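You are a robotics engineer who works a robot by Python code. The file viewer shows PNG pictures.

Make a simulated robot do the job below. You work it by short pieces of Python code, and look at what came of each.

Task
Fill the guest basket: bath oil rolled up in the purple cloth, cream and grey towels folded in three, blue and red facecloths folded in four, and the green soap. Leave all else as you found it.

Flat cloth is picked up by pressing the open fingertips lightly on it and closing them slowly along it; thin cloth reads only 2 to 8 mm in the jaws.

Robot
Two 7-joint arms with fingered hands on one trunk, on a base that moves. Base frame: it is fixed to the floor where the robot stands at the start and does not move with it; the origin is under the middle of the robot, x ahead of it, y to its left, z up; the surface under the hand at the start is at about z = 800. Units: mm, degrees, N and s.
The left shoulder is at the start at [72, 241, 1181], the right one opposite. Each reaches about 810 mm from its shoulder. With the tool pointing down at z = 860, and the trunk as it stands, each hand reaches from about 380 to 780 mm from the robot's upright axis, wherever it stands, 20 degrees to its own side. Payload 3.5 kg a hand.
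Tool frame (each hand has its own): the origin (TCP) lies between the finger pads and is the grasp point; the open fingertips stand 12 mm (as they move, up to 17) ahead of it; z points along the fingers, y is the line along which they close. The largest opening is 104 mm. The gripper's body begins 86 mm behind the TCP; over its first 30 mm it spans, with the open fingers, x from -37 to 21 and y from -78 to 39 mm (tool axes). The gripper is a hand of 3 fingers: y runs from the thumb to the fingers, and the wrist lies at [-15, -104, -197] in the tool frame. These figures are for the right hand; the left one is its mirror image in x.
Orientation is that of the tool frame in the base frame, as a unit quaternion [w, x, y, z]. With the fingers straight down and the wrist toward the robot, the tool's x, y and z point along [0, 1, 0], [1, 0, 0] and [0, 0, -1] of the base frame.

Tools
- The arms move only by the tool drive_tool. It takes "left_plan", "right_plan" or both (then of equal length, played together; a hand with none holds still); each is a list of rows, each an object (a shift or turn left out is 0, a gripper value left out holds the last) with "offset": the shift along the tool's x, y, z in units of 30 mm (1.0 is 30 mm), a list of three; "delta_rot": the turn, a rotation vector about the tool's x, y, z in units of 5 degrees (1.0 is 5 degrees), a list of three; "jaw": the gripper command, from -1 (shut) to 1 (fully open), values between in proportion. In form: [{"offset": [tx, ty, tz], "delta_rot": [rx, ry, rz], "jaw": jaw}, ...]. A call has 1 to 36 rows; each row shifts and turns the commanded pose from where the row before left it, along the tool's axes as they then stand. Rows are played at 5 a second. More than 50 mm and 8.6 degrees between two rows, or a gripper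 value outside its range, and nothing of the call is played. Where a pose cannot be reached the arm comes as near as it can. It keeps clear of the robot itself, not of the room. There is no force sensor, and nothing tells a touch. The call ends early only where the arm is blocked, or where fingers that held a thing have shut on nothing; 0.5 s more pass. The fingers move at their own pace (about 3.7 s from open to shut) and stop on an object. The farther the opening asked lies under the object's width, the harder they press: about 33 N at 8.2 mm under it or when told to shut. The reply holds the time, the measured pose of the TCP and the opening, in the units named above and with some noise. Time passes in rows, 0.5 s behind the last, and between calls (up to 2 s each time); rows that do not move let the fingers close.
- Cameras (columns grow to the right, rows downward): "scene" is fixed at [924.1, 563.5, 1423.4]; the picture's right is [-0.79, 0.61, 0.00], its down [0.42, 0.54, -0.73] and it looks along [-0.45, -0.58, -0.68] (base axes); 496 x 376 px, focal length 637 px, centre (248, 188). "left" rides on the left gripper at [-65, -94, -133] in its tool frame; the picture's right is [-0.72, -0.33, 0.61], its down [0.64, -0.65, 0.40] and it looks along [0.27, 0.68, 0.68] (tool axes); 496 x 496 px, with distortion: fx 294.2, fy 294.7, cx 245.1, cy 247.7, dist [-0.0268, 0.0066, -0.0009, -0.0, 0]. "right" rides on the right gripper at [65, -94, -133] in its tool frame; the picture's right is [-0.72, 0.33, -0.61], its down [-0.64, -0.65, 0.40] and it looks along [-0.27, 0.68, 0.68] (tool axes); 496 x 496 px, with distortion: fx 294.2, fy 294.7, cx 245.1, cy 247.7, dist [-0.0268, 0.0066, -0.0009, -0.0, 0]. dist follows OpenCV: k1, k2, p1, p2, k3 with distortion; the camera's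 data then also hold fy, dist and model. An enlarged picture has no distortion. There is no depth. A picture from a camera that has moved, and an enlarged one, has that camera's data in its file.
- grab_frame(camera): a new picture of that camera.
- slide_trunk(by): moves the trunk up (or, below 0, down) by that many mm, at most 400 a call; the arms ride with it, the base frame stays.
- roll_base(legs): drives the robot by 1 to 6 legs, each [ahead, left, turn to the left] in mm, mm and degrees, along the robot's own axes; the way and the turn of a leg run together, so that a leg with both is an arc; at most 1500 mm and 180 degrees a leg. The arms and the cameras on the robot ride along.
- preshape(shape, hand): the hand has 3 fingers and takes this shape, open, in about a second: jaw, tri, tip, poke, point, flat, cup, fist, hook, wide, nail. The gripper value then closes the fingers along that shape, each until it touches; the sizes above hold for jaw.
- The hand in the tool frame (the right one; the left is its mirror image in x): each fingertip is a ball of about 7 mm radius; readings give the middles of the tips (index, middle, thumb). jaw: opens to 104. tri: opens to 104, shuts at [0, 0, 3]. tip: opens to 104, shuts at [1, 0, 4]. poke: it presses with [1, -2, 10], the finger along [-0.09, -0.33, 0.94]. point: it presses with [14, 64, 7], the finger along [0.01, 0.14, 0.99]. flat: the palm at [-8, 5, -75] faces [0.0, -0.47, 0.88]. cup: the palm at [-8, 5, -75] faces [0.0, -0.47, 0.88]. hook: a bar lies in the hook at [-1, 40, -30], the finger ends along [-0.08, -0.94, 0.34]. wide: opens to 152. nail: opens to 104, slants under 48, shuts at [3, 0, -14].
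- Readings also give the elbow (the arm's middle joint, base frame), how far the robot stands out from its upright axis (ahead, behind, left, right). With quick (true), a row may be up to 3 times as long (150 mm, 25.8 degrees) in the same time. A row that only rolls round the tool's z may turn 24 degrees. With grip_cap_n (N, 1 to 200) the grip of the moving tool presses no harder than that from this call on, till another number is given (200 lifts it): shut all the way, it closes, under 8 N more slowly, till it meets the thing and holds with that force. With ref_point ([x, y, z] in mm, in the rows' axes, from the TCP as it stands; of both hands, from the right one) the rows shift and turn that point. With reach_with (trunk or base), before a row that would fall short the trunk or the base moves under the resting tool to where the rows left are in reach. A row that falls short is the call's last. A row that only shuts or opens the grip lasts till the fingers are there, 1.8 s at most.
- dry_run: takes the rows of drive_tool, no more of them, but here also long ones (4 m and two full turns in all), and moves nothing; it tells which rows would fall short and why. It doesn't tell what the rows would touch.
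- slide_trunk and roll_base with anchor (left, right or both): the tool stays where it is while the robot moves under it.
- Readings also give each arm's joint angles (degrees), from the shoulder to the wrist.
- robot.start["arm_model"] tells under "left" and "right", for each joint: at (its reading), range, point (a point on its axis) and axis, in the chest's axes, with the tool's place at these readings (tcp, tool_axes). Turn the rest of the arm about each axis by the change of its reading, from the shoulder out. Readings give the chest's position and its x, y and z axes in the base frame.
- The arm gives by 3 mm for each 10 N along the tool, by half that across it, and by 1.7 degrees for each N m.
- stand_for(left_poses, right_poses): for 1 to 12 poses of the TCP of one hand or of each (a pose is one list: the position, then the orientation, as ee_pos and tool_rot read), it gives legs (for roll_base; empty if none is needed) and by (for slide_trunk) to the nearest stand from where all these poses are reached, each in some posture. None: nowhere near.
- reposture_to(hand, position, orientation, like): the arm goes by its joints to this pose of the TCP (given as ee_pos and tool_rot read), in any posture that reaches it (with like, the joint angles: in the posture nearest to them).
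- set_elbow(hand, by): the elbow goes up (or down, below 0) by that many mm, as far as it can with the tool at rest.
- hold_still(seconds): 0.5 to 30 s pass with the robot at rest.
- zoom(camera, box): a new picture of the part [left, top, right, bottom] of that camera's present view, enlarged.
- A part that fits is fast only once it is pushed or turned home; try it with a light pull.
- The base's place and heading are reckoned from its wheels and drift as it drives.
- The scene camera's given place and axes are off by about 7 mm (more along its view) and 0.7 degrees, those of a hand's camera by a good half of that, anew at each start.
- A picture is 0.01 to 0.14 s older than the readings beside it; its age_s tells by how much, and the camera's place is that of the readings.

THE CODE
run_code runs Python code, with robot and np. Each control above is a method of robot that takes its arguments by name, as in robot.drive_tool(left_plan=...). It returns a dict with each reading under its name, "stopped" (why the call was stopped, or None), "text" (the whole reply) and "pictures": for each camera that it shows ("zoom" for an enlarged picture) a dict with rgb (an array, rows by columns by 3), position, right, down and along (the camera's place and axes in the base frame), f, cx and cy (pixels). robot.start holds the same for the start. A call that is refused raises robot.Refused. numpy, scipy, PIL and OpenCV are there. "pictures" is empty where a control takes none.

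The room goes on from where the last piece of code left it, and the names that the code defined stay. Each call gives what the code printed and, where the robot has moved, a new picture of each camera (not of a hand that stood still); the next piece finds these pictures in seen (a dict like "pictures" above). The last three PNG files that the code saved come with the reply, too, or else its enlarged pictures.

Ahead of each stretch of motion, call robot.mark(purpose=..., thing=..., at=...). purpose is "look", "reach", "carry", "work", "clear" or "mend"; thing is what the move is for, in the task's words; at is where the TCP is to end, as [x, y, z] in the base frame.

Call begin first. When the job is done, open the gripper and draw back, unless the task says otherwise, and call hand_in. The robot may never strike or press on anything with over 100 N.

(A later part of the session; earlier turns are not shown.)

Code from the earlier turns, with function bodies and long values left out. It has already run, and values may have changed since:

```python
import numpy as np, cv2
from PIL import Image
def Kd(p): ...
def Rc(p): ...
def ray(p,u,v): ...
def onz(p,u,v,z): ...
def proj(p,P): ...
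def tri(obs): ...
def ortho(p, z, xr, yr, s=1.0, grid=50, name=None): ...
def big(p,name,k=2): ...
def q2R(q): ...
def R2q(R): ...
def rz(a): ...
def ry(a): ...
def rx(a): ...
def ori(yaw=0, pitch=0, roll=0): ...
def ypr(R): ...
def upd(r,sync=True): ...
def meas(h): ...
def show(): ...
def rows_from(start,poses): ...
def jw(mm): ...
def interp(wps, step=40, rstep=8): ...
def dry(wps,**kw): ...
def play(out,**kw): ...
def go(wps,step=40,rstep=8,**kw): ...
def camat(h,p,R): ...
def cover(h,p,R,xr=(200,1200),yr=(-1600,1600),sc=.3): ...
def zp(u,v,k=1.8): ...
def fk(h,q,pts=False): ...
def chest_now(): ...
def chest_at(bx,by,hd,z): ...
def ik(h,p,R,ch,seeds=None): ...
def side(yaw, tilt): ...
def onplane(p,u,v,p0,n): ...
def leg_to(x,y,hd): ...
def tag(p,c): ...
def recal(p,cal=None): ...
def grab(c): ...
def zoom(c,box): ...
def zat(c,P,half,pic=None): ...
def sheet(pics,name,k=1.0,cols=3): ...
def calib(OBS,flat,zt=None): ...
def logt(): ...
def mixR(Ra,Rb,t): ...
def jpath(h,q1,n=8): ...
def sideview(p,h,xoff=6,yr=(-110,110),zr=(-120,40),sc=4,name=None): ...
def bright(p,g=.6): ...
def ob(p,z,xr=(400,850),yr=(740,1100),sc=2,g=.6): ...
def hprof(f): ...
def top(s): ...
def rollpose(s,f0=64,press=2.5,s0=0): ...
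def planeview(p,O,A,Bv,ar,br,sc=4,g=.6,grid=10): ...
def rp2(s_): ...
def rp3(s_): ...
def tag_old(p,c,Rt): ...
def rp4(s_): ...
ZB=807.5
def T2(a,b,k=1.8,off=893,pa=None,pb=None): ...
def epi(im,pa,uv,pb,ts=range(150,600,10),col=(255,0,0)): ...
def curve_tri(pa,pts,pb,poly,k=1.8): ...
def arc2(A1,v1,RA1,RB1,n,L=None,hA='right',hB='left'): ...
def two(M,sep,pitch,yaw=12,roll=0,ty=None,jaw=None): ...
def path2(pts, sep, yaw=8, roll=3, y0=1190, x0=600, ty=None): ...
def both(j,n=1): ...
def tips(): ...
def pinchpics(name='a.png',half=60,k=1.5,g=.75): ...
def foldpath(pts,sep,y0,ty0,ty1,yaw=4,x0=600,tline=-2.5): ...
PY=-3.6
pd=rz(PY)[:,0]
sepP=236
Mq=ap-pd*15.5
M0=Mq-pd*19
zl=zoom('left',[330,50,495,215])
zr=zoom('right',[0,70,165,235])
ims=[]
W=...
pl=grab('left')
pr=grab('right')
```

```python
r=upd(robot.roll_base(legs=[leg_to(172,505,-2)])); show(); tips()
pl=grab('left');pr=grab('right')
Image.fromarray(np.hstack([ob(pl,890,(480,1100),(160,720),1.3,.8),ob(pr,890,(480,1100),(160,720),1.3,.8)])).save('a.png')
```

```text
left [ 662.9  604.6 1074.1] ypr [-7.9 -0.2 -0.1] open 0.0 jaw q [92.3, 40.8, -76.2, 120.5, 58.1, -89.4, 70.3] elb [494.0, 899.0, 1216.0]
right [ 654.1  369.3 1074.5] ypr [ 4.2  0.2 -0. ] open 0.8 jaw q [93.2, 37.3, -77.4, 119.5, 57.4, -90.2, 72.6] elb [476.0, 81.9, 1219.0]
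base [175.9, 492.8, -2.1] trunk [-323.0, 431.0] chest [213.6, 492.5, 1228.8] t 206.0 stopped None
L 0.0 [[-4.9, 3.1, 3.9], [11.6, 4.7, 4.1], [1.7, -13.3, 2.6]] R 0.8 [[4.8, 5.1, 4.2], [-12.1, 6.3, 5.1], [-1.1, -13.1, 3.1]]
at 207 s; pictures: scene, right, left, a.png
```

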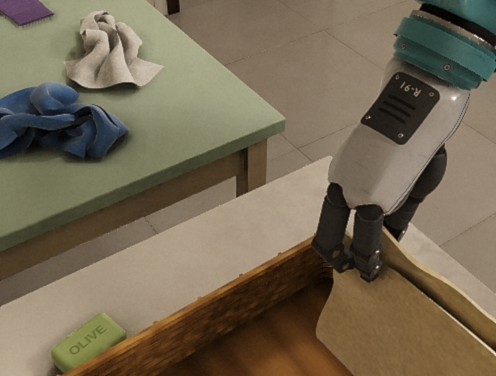

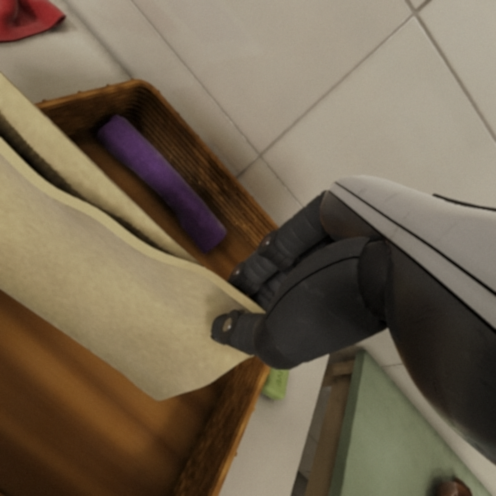

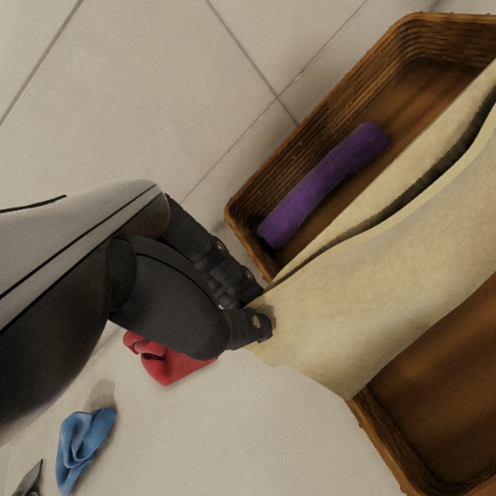

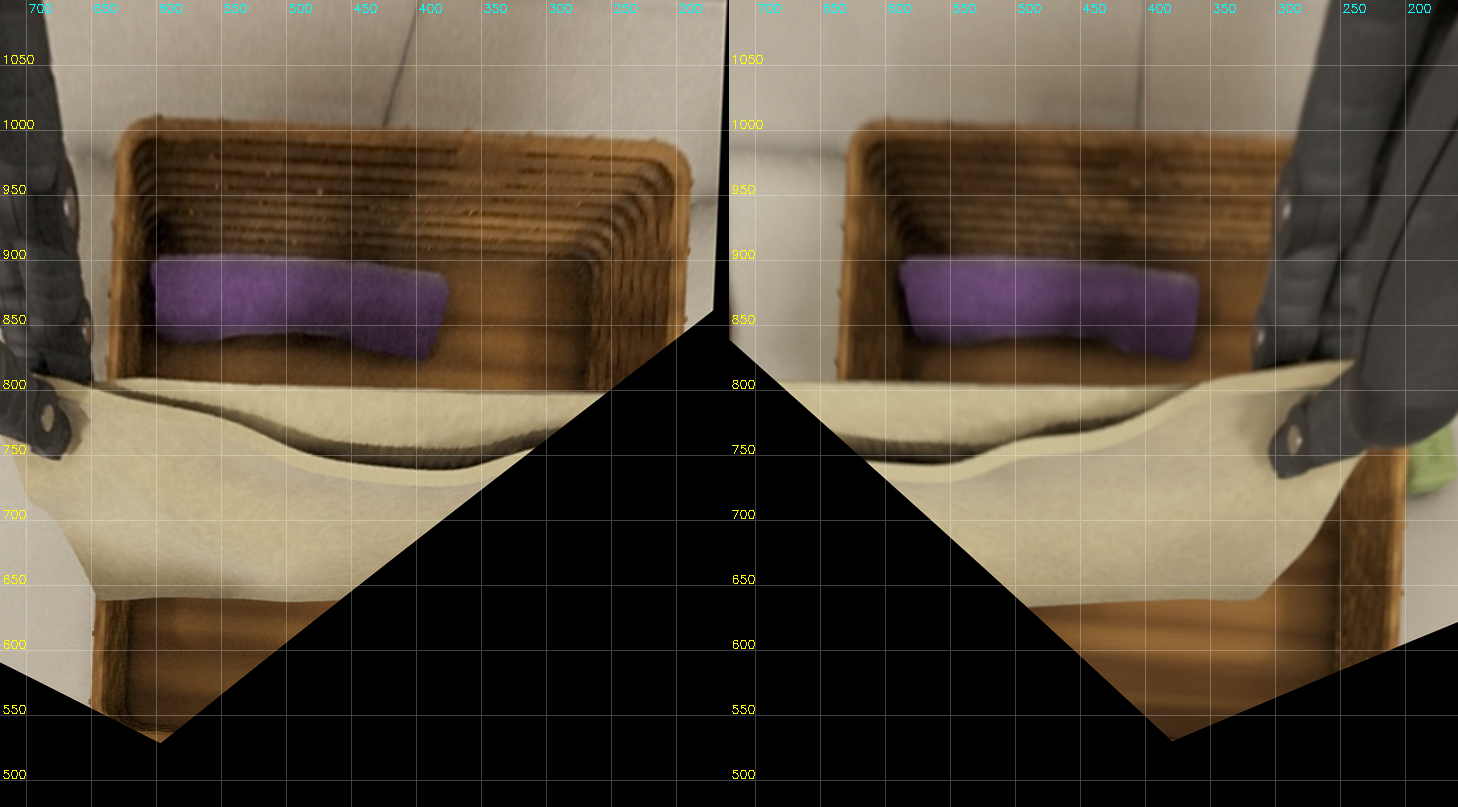

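```python
Image.fromarray(np.hstack([ob(pl,812,(780,1050),(160,680),1.6,.7),ob(pr,812,(780,1050),(160,680),1.6,.7)])).save('a.png')
def place_path(xn,yc,zf,sep,ty=-2.2,L=173,dep=25,hang=152):
    # xn: where the near fold is to lie; the pinch ends dep short of the far fold
    xe=xn+L-dep-2
    pts=[(xn-12,zf+hang+45,0),(xn-8,zf+hang+12,0),(xn+4,zf+hang-6,0),(xn+24,zf+hang-20,0),(xn+48,zf+hang-36,1),(xn+74,zf+hang-56,2),(xn+98,zf+hang-77,3),(xn+119,zf+hang-96,3),(xe-12,zf+42,3),(xe-3,zf+31,3),(xe,zf+26,3)]
    return path2(pts,sep,5,0,yc,xn+L/2,ty)
W=place_path(708,456,ZB,sepP)
print(dry(W[::2]))
```

```text
every row is in reach
left fingertips at the last pose, as now bent (base frame): [[861.0, 566.0, 829.0], [865.0, 582.0, 830.0], [845.0, 575.0, 830.0]]
right fingertips at the last pose, as now bent (base frame): [[854.0, 341.0, 830.0], [856.0, 324.0, 829.0], [837.0, 334.0, 830.0]]
at 207 s; pictures: scene, a.png
```

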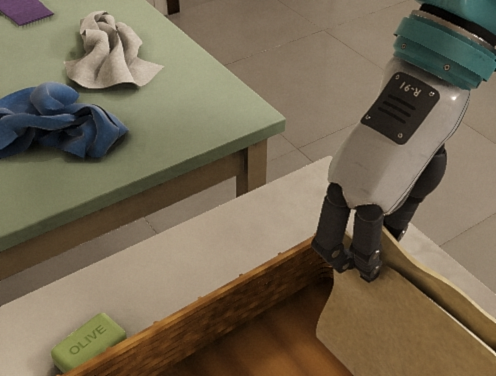

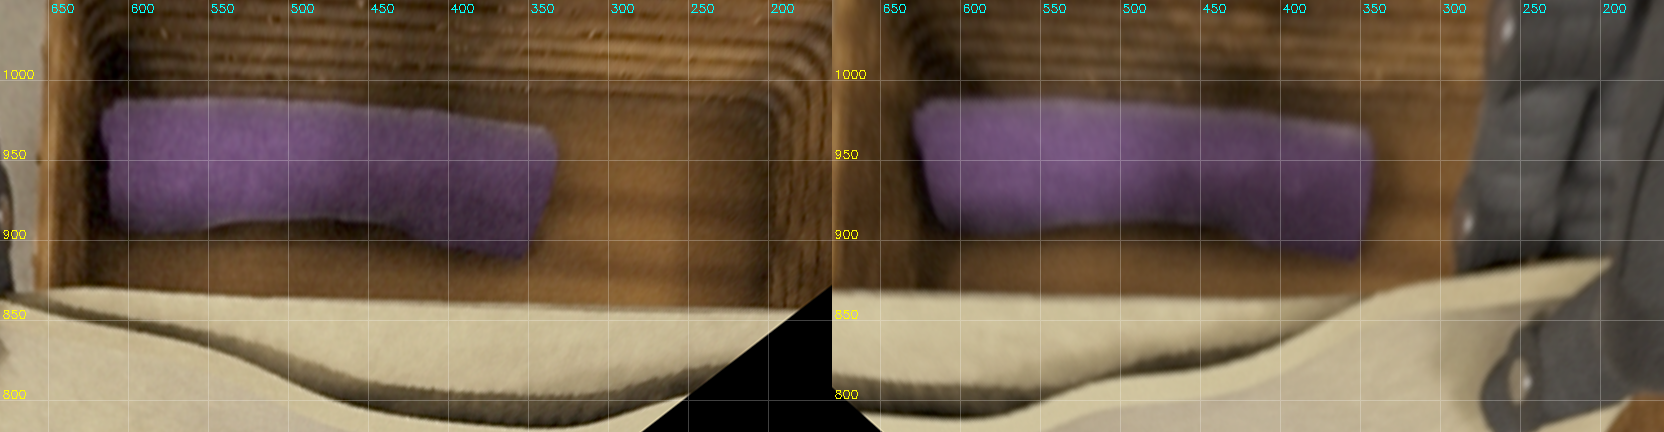

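```python
W=place_path(712,462,ZB,sepP)
r=go([two([680,470,1068],sepP,0,5,0,-2.2)]+W,step=30); show(); tips()
pl=grab('left');pr=grab('right');sc=grab('scene');sheet([bright(pl,.75),bright(pr,.75)],'a.png',1.5,2)
Image.fromarray(np.hstack([ob(pl,820,(680,980),(260,680),1.9,.7),ob(pr,820,(680,980),(260,680),1.9,.7)])).save('b.png')
```

```text
left [861.9 576.7 834.2] ypr [-7.2  2.9  0.2] open 0.0 jaw q [73.2, 9.3, -85.3, 42.6, 45.0, -41.6, 45.6] elb [521.0, 742.0, 1110.0]
right [853.1 341.4 833.2] ypr [ 2.9  2.8 -0.2] open 0.8 jaw q [73.5, 12.5, -86.4, 45.2, 46.1, -41.1, 45.7] elb [501.0, 204.0, 1112.0]
base [175.9, 492.5, -2.1] trunk [-323.0, 431.0] chest [213.3, 491.8, 1228.9] t 211.8 stopped None
L 0.0 [[-7.3, 2.3, 3.6], [13.4, 4.9, 4.7], [1.5, -14.0, 3.8]] R 0.8 [[5.7, 6.0, 4.5], [-12.1, 6.3, 5.1], [-1.1, -13.1, 3.1]]
at 212 s; pictures: scene, right, left, a.png, b.png
```

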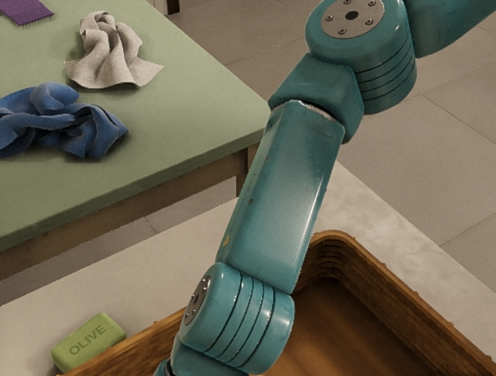

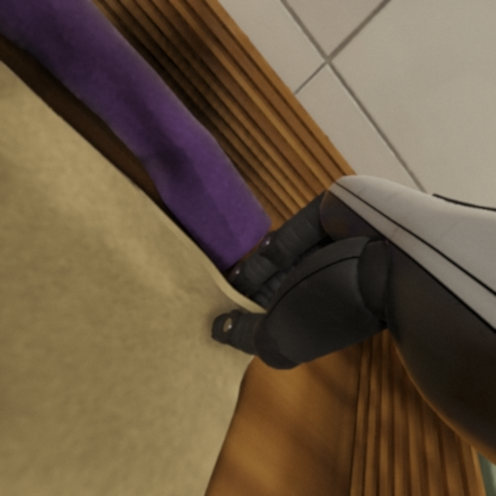

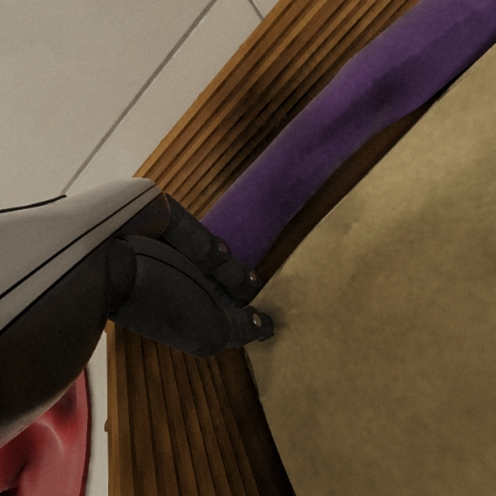

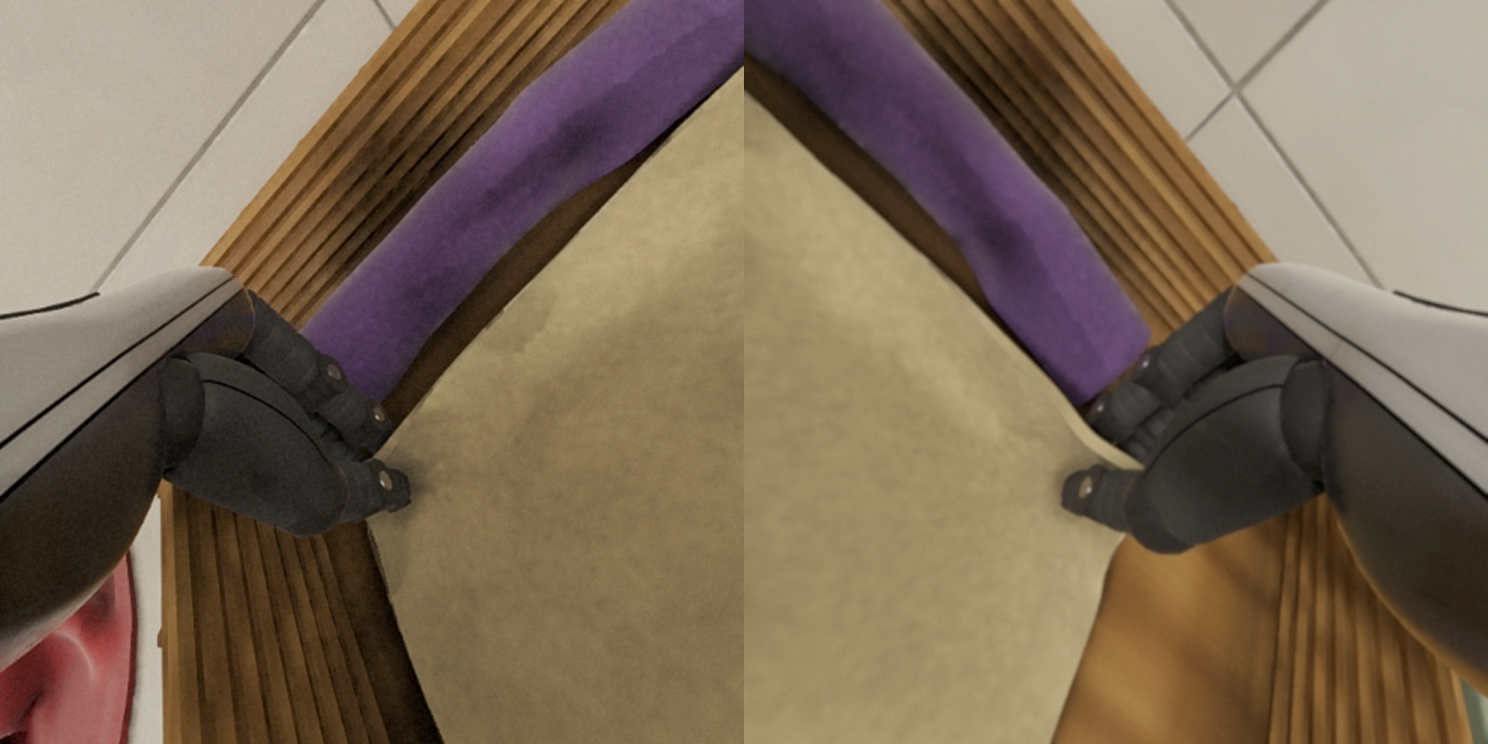

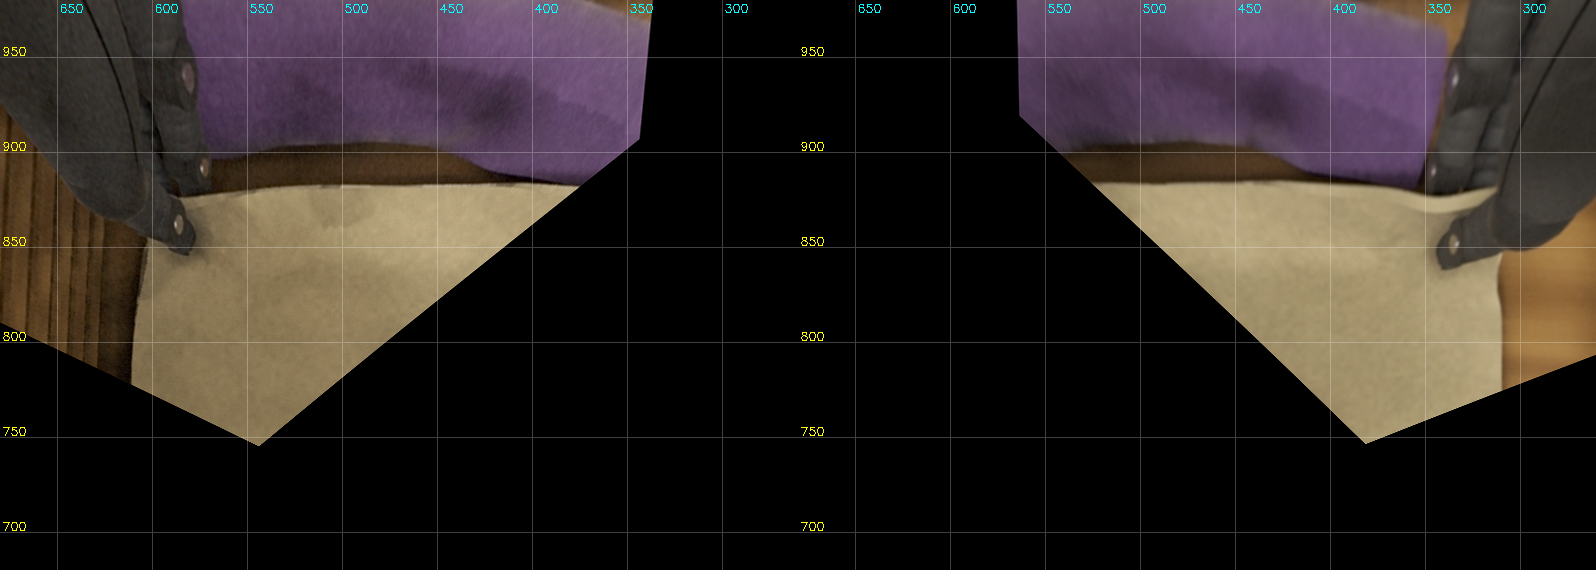

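```python
robot.mark(purpose='clear',thing='folded cream towel',at=[660,470,1050])
r=go([both(jw(26))]); tips()
W=[two([863,459,846],sepP,5,5,0,-2.2),two([868,459,872],sepP,6,5,0,-2.2),dict(two([850,459,930],sepP,6,6,0,-2.2,jw(44)),step=25),dict(two([660,470,1050],280,-4,14,0,-2.2),step=40)]
r=go(W,step=10); show()
pl=grab('left');pr=grab('right')
Image.fromarray(np.hstack([ob(pl,820,(520,1020),(180,680),1.6,.7),ob(pr,820,(520,1020),(180,680),1.6,.7)])).save('b.png')
```

```text
L 28.5 [[-5.0, 19.4, 4.0], [10.8, 19.9, 3.7], [0.1, -24.1, 3.1]] R 29.3 [[6.6, 20.4, 3.9], [-11.0, 20.3, 3.8], [-0.4, -22.5, 2.6]]
left [ 664.8  610.2 1049.9] ypr [-16.1  -4.    0.2] open 41.0 jaw q [92.2, 43.3, -79.7, 117.4, 62.4, -81.3, 59.8] elb [487.0, 909.0, 1215.0]
right [ 654.4  330.3 1050.1] ypr [11.5 -4.  -0.2] open 42.9 jaw q [92.1, 45.4, -79.4, 118.2, 62.7, -80.9, 59.1] elb [450.0, 48.0, 1214.0]
base [175.9, 492.5, -2.1] trunk [-323.0, 431.0] chest [213.7, 492.0, 1228.5] t 217.0 stopped None
at 217 s; pictures: scene, right, left, b.png
```

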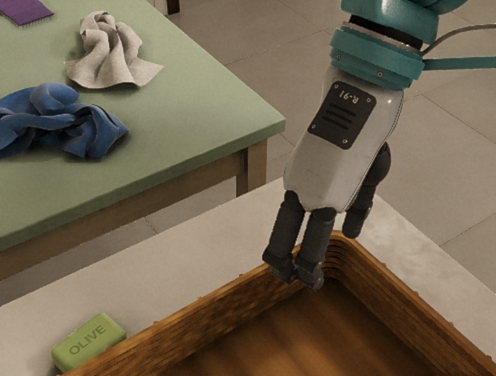

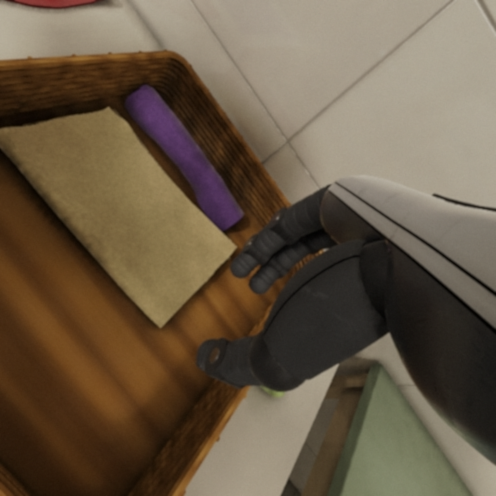

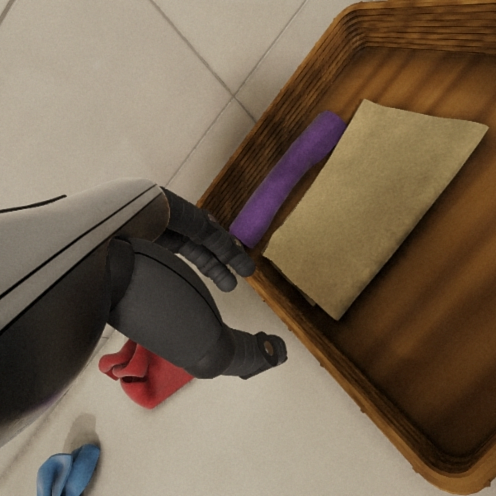

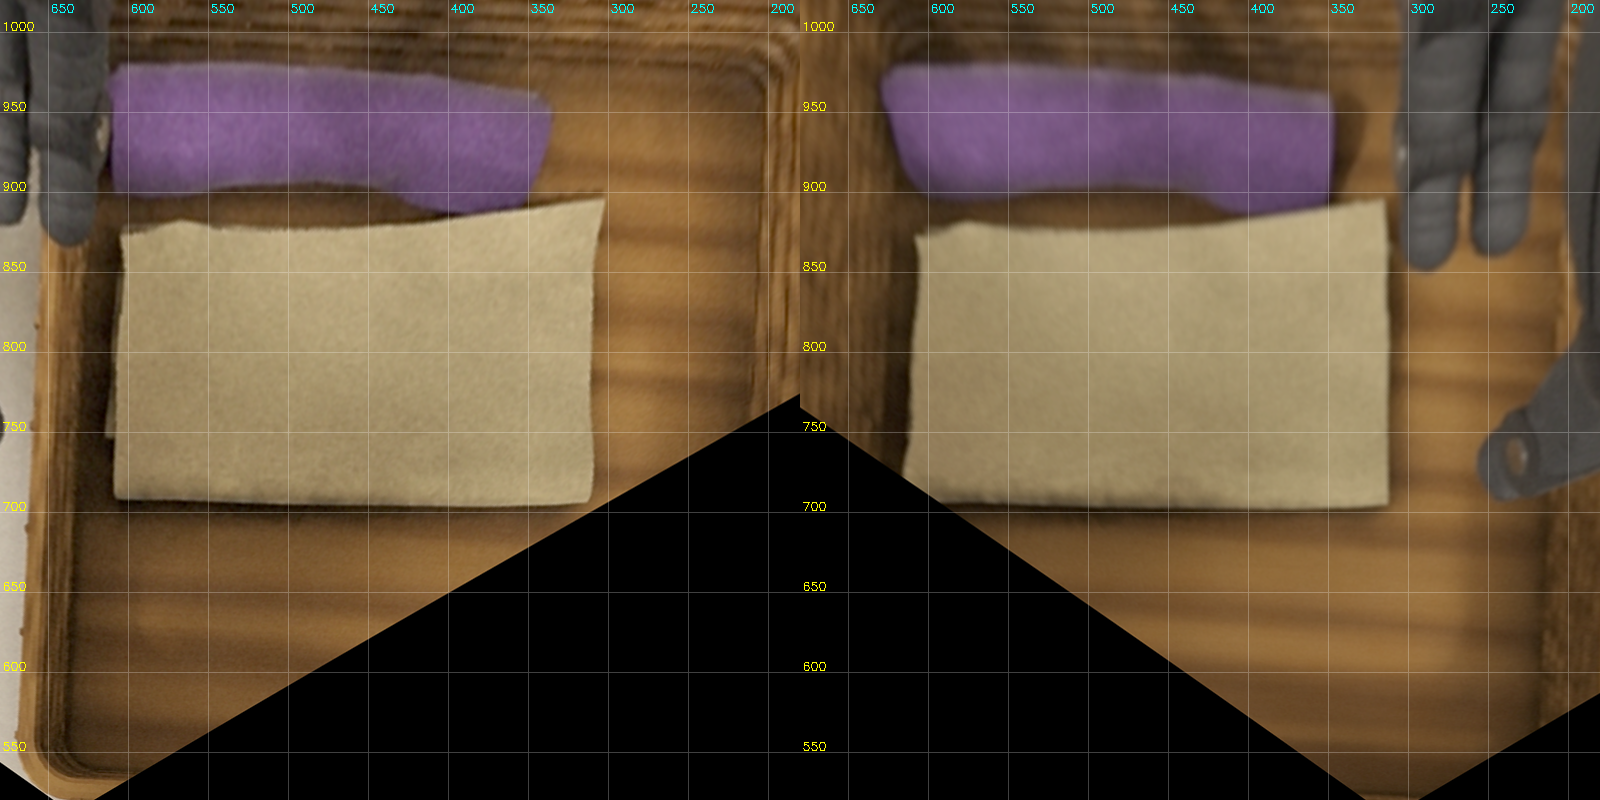

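```python
sheet([bright(zat('left',[790,610,815],110,pl),.6),bright(zat('right',[800,312,815],110,pr),.6)],'a.png',1.7,2)
```

```text
at 217 s; pictures: a.png
```

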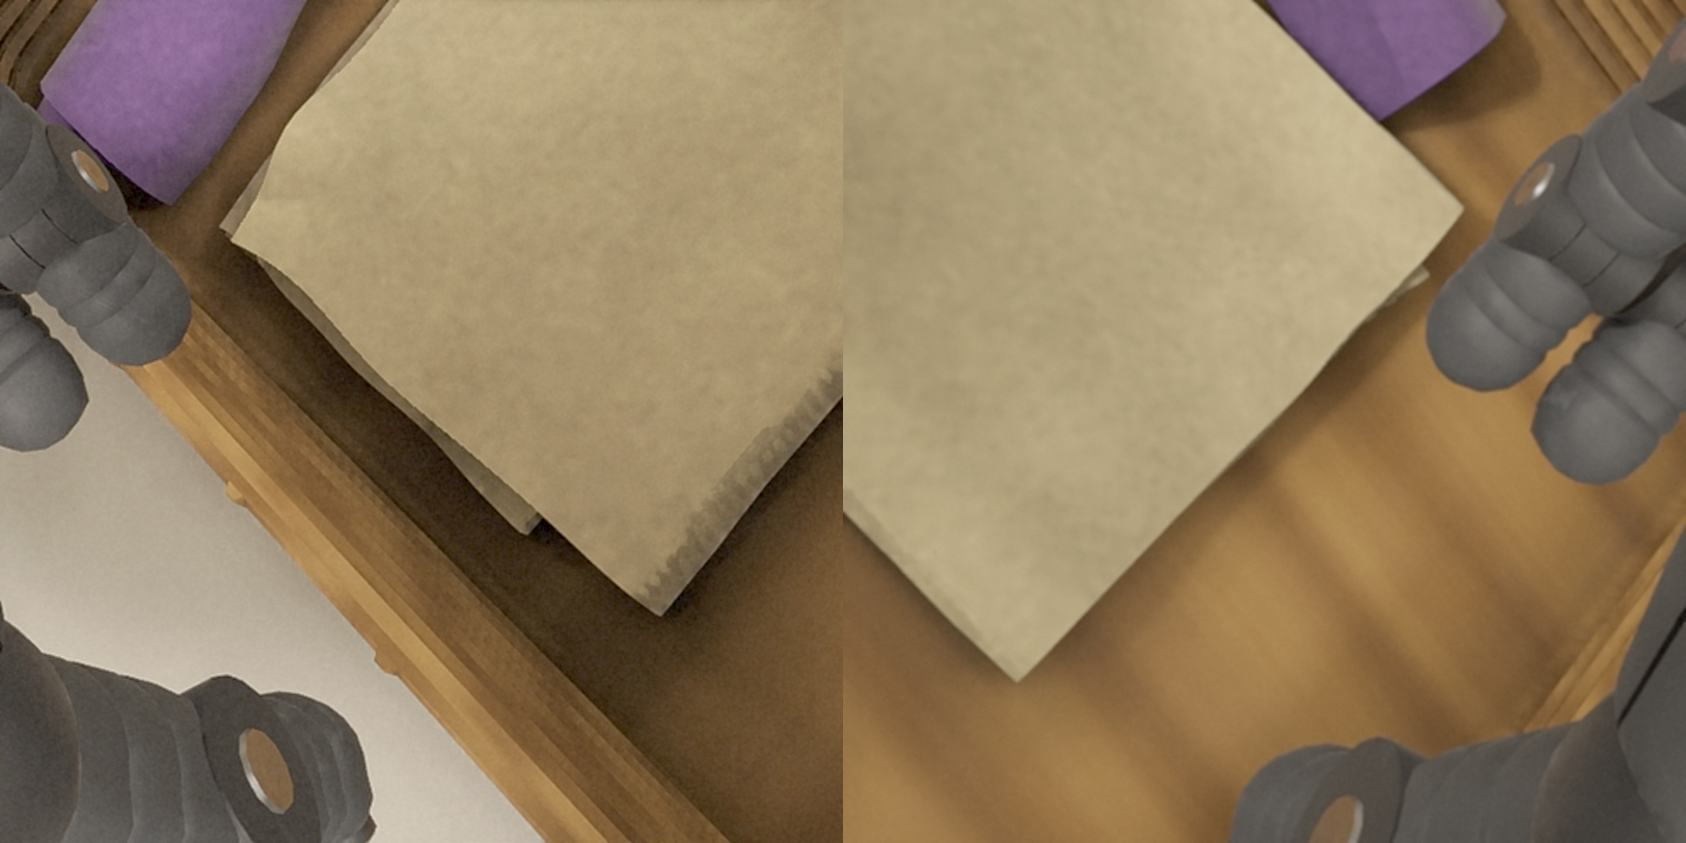

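```python
za=zat('left',[790,610,815],110,pl);zb_=zat('right',[800,312,815],110,pr)
for n,p_,uv,zz in[('innerL',za,(527,533),814),('apexL',za,(220,228),818),('topL',za,(232,238),826),('nearL',za,(660,615),818),('topR',zb_,(1463-843,209),818),('apexR',zb_,(1427-843,275),816),('nearR',zb_,(1016-843,682),818)]:
    print(n,onz(p_,*zp(*uv,1.7),zz).round(0))
```

```text
innerL [748. 614. 814.]
apexL [880. 604. 818.]
topL [867. 603. 826.]
nearL [709. 608. 818.]
topR [896. 315. 818.]
apexR [871. 309. 816.]
nearR [706. 313. 818.]
at 217 s; pictures: 409_zoom.png, 410_zoom.png
```

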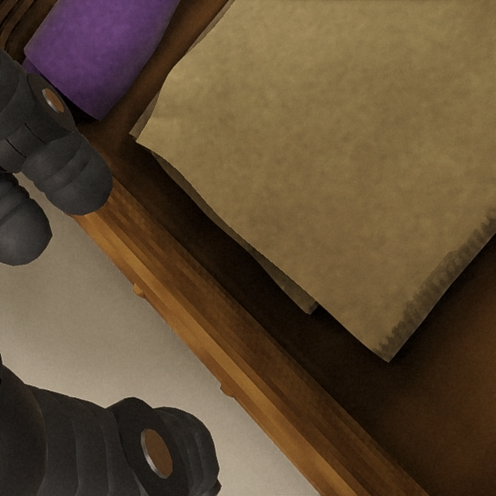

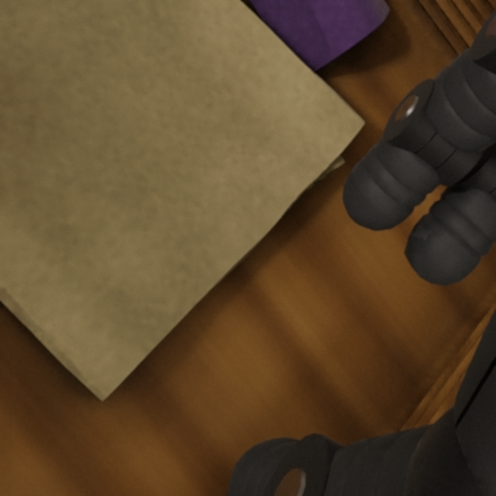

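```python
robot.mark(purpose='look',thing="the folded cream towel's layers",at=[790,230,945])
W=[{'right':([790,230,945],ori(70,30))}]
print(dry(W)); c=camat('right',np.array([790,230,945.]),ori(70,30));print(c['position'],proj(c,[[706,312,815],[890,312,815]]))
for p_,o_ in[([760,240,940],ori(60,25)),([770,235,940],ori(55,20,15)),([780,250,930],ori(60,15,25))]:
    c=camat('right',np.array(p_,float),o_);print(c['position'].round(),proj(c,[[706,312,815],[890,312,815]]).round(),dry([{'right':(p_,o_)}])[:40])
```

```text
every row is in reach
right fingertips at the last pose, as now bent (base frame): [[794.0, 258.0, 956.0], [810.0, 252.0, 956.0], [782.0, 207.0, 928.0]]
[ 678.0410592   112.44262425 1013.30365276] [[ 18.25020093 294.67851671]
 [200.11914885 359.09229615]]
[ 633.  149. 1021.] [[ 50. 308.]
 [219. 340.]] every row is in reach
right fingertips a
[ 667.  137. 1045.] [[ 73. 327.]
 [247. 331.]] every row is in reach
right fingertips a
[ 713.  139. 1049.] [[101. 338.]
 [285. 339.]] right hand would fall short: row 1 (row
at 217 s; pictures: scene
```

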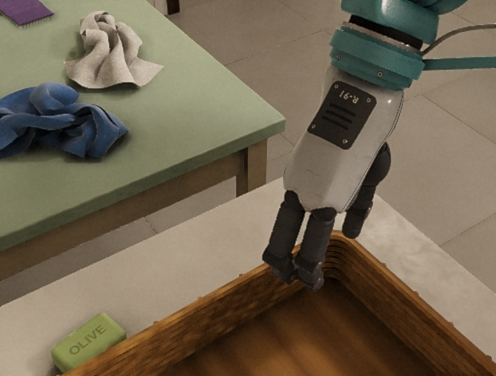

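```python
r=go([{'right':([740,265,1000],ori(45,15))},{'right':([790,232,948],ori(68,27))}],step=35); show()
pr=grab('right');z=zat('right',[795,312,818],115,pr)
big(dict(rgb=bright(z,.7)),'a.png',2)
Image.fromarray(planeview(z,[800,311,ZB],[1,0,0],[0,0,1],(-115,115),(-15,55),6,.7,10)).save('b.png')
```

```text
left [ 665.   608.5 1050. ] ypr [-16.2  -4.1   0.2] open 41.0 jaw q [92.3, 43.0, -79.7, 117.1, 62.5, -81.3, 59.8] elb [488.0, 908.0, 1215.0]
right [789.5 232.6 948.5] ypr [67.9 27.1  0.2] open 42.9 jaw q [69.6, 34.3, -57.3, 39.2, 128.3, -69.0, -87.1] elb [461.0, 92.0, 1122.0]
base [175.9, 492.4, -2.1] trunk [-323.0, 431.0] chest [213.4, 491.7, 1228.6] t 219.3 stopped None
at 219 s; pictures: scene, right, a.png, b.png
```

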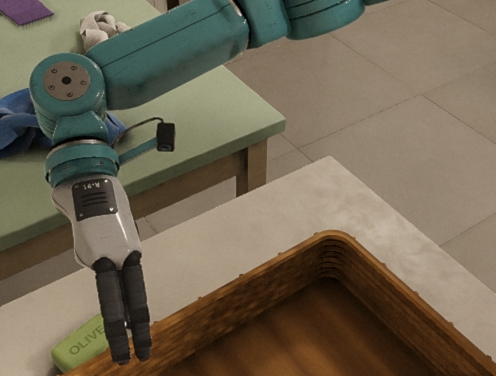

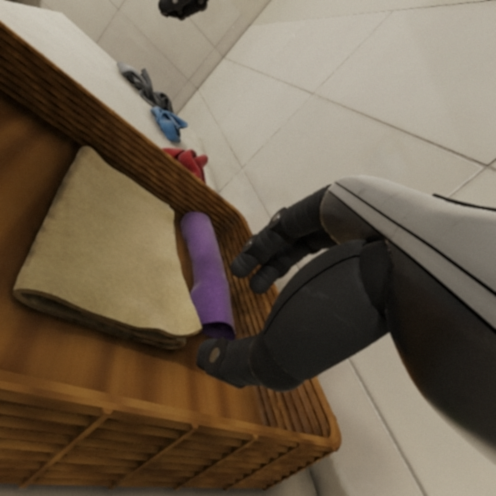

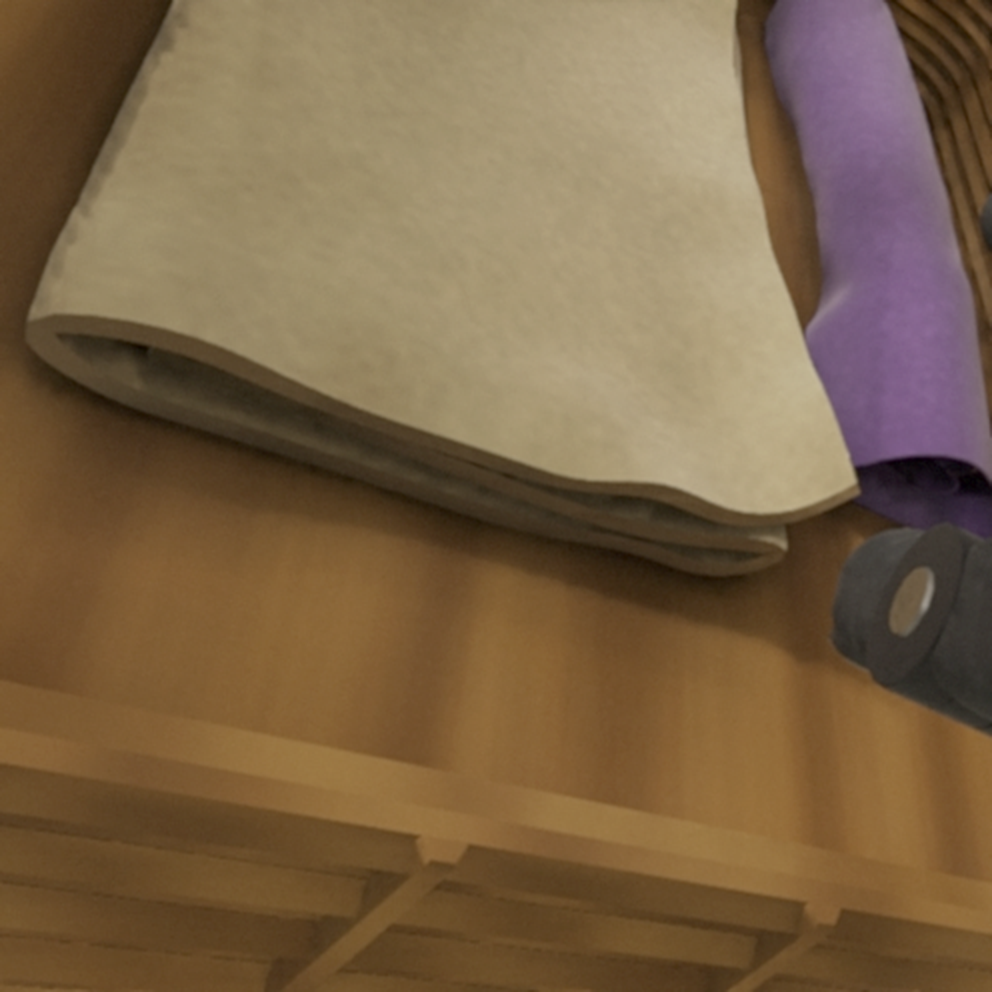

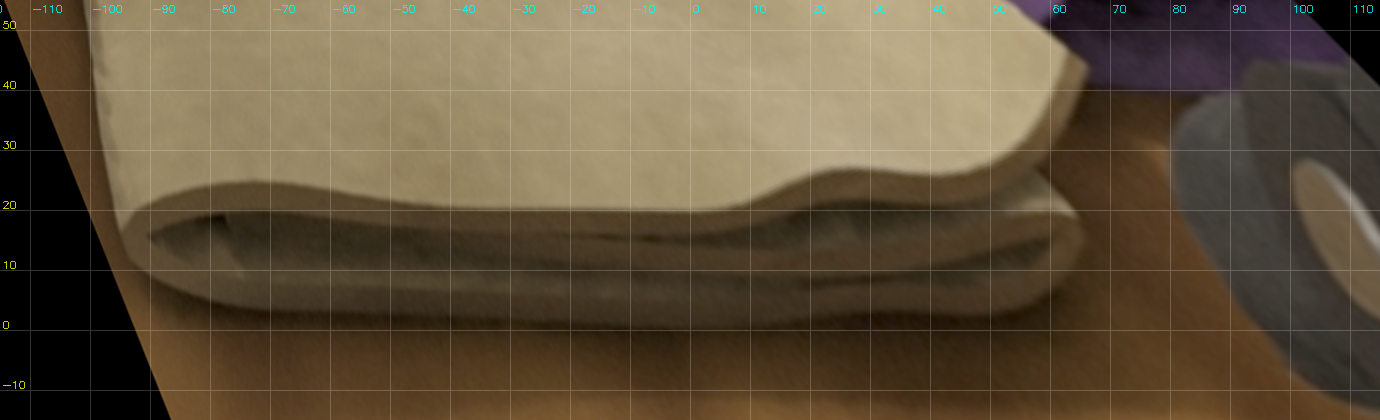

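```python
robot.mark(purpose='reach',thing='grey towel',at=[985,1465,815])
r=go([{'right':([740,270,1010],ori(42,12))},{'right':([690,330,1070],ori(18,-4)),'left':([690,610,1070],ori(-18,-4))}],step=40)
r=upd(robot.roll_base(legs=[leg_to(205,1545,4)])); show()
pl=grab('left');pr=grab('right')
zl=zat('left',[860,1540,810],210,pl);zr=zat('right',[860,1540,810],210,pr)
Image.fromarray(np.hstack([ob(zl,804,(680,1040),(1380,1740),2.3,.6),ob(zr,804,(680,1040),(1380,1740),2.3,.6)])).save('a.png')
sheet([bright(zl,.6),bright(zr,.6)],'b.png',1.7,2)
```

```text
left [ 707.9 1727.8 1069.8] ypr [-12.6  -4.1   0. ] open 41.0 jaw q [94.2, 41.2, -78.0, 110.5, 65.9, -80.5, 53.1] elb [486.0, 2000.0, 1222.0]
right [ 734.2 1450.3 1069.8] ypr [23.1 -3.8 -0.2] open 42.9 jaw q [100.6, 43.6, -86.3, 107.9, 71.0, -72.2, 47.5] elb [526.0, 1156.0, 1245.0]
base [204.8, 1568.3, 3.4] trunk [-322.0, 432.0] chest [244.6, 1567.7, 1227.8] t 227.3 stopped None
at 227 s; pictures: scene, right, left, a.png, b.png
```

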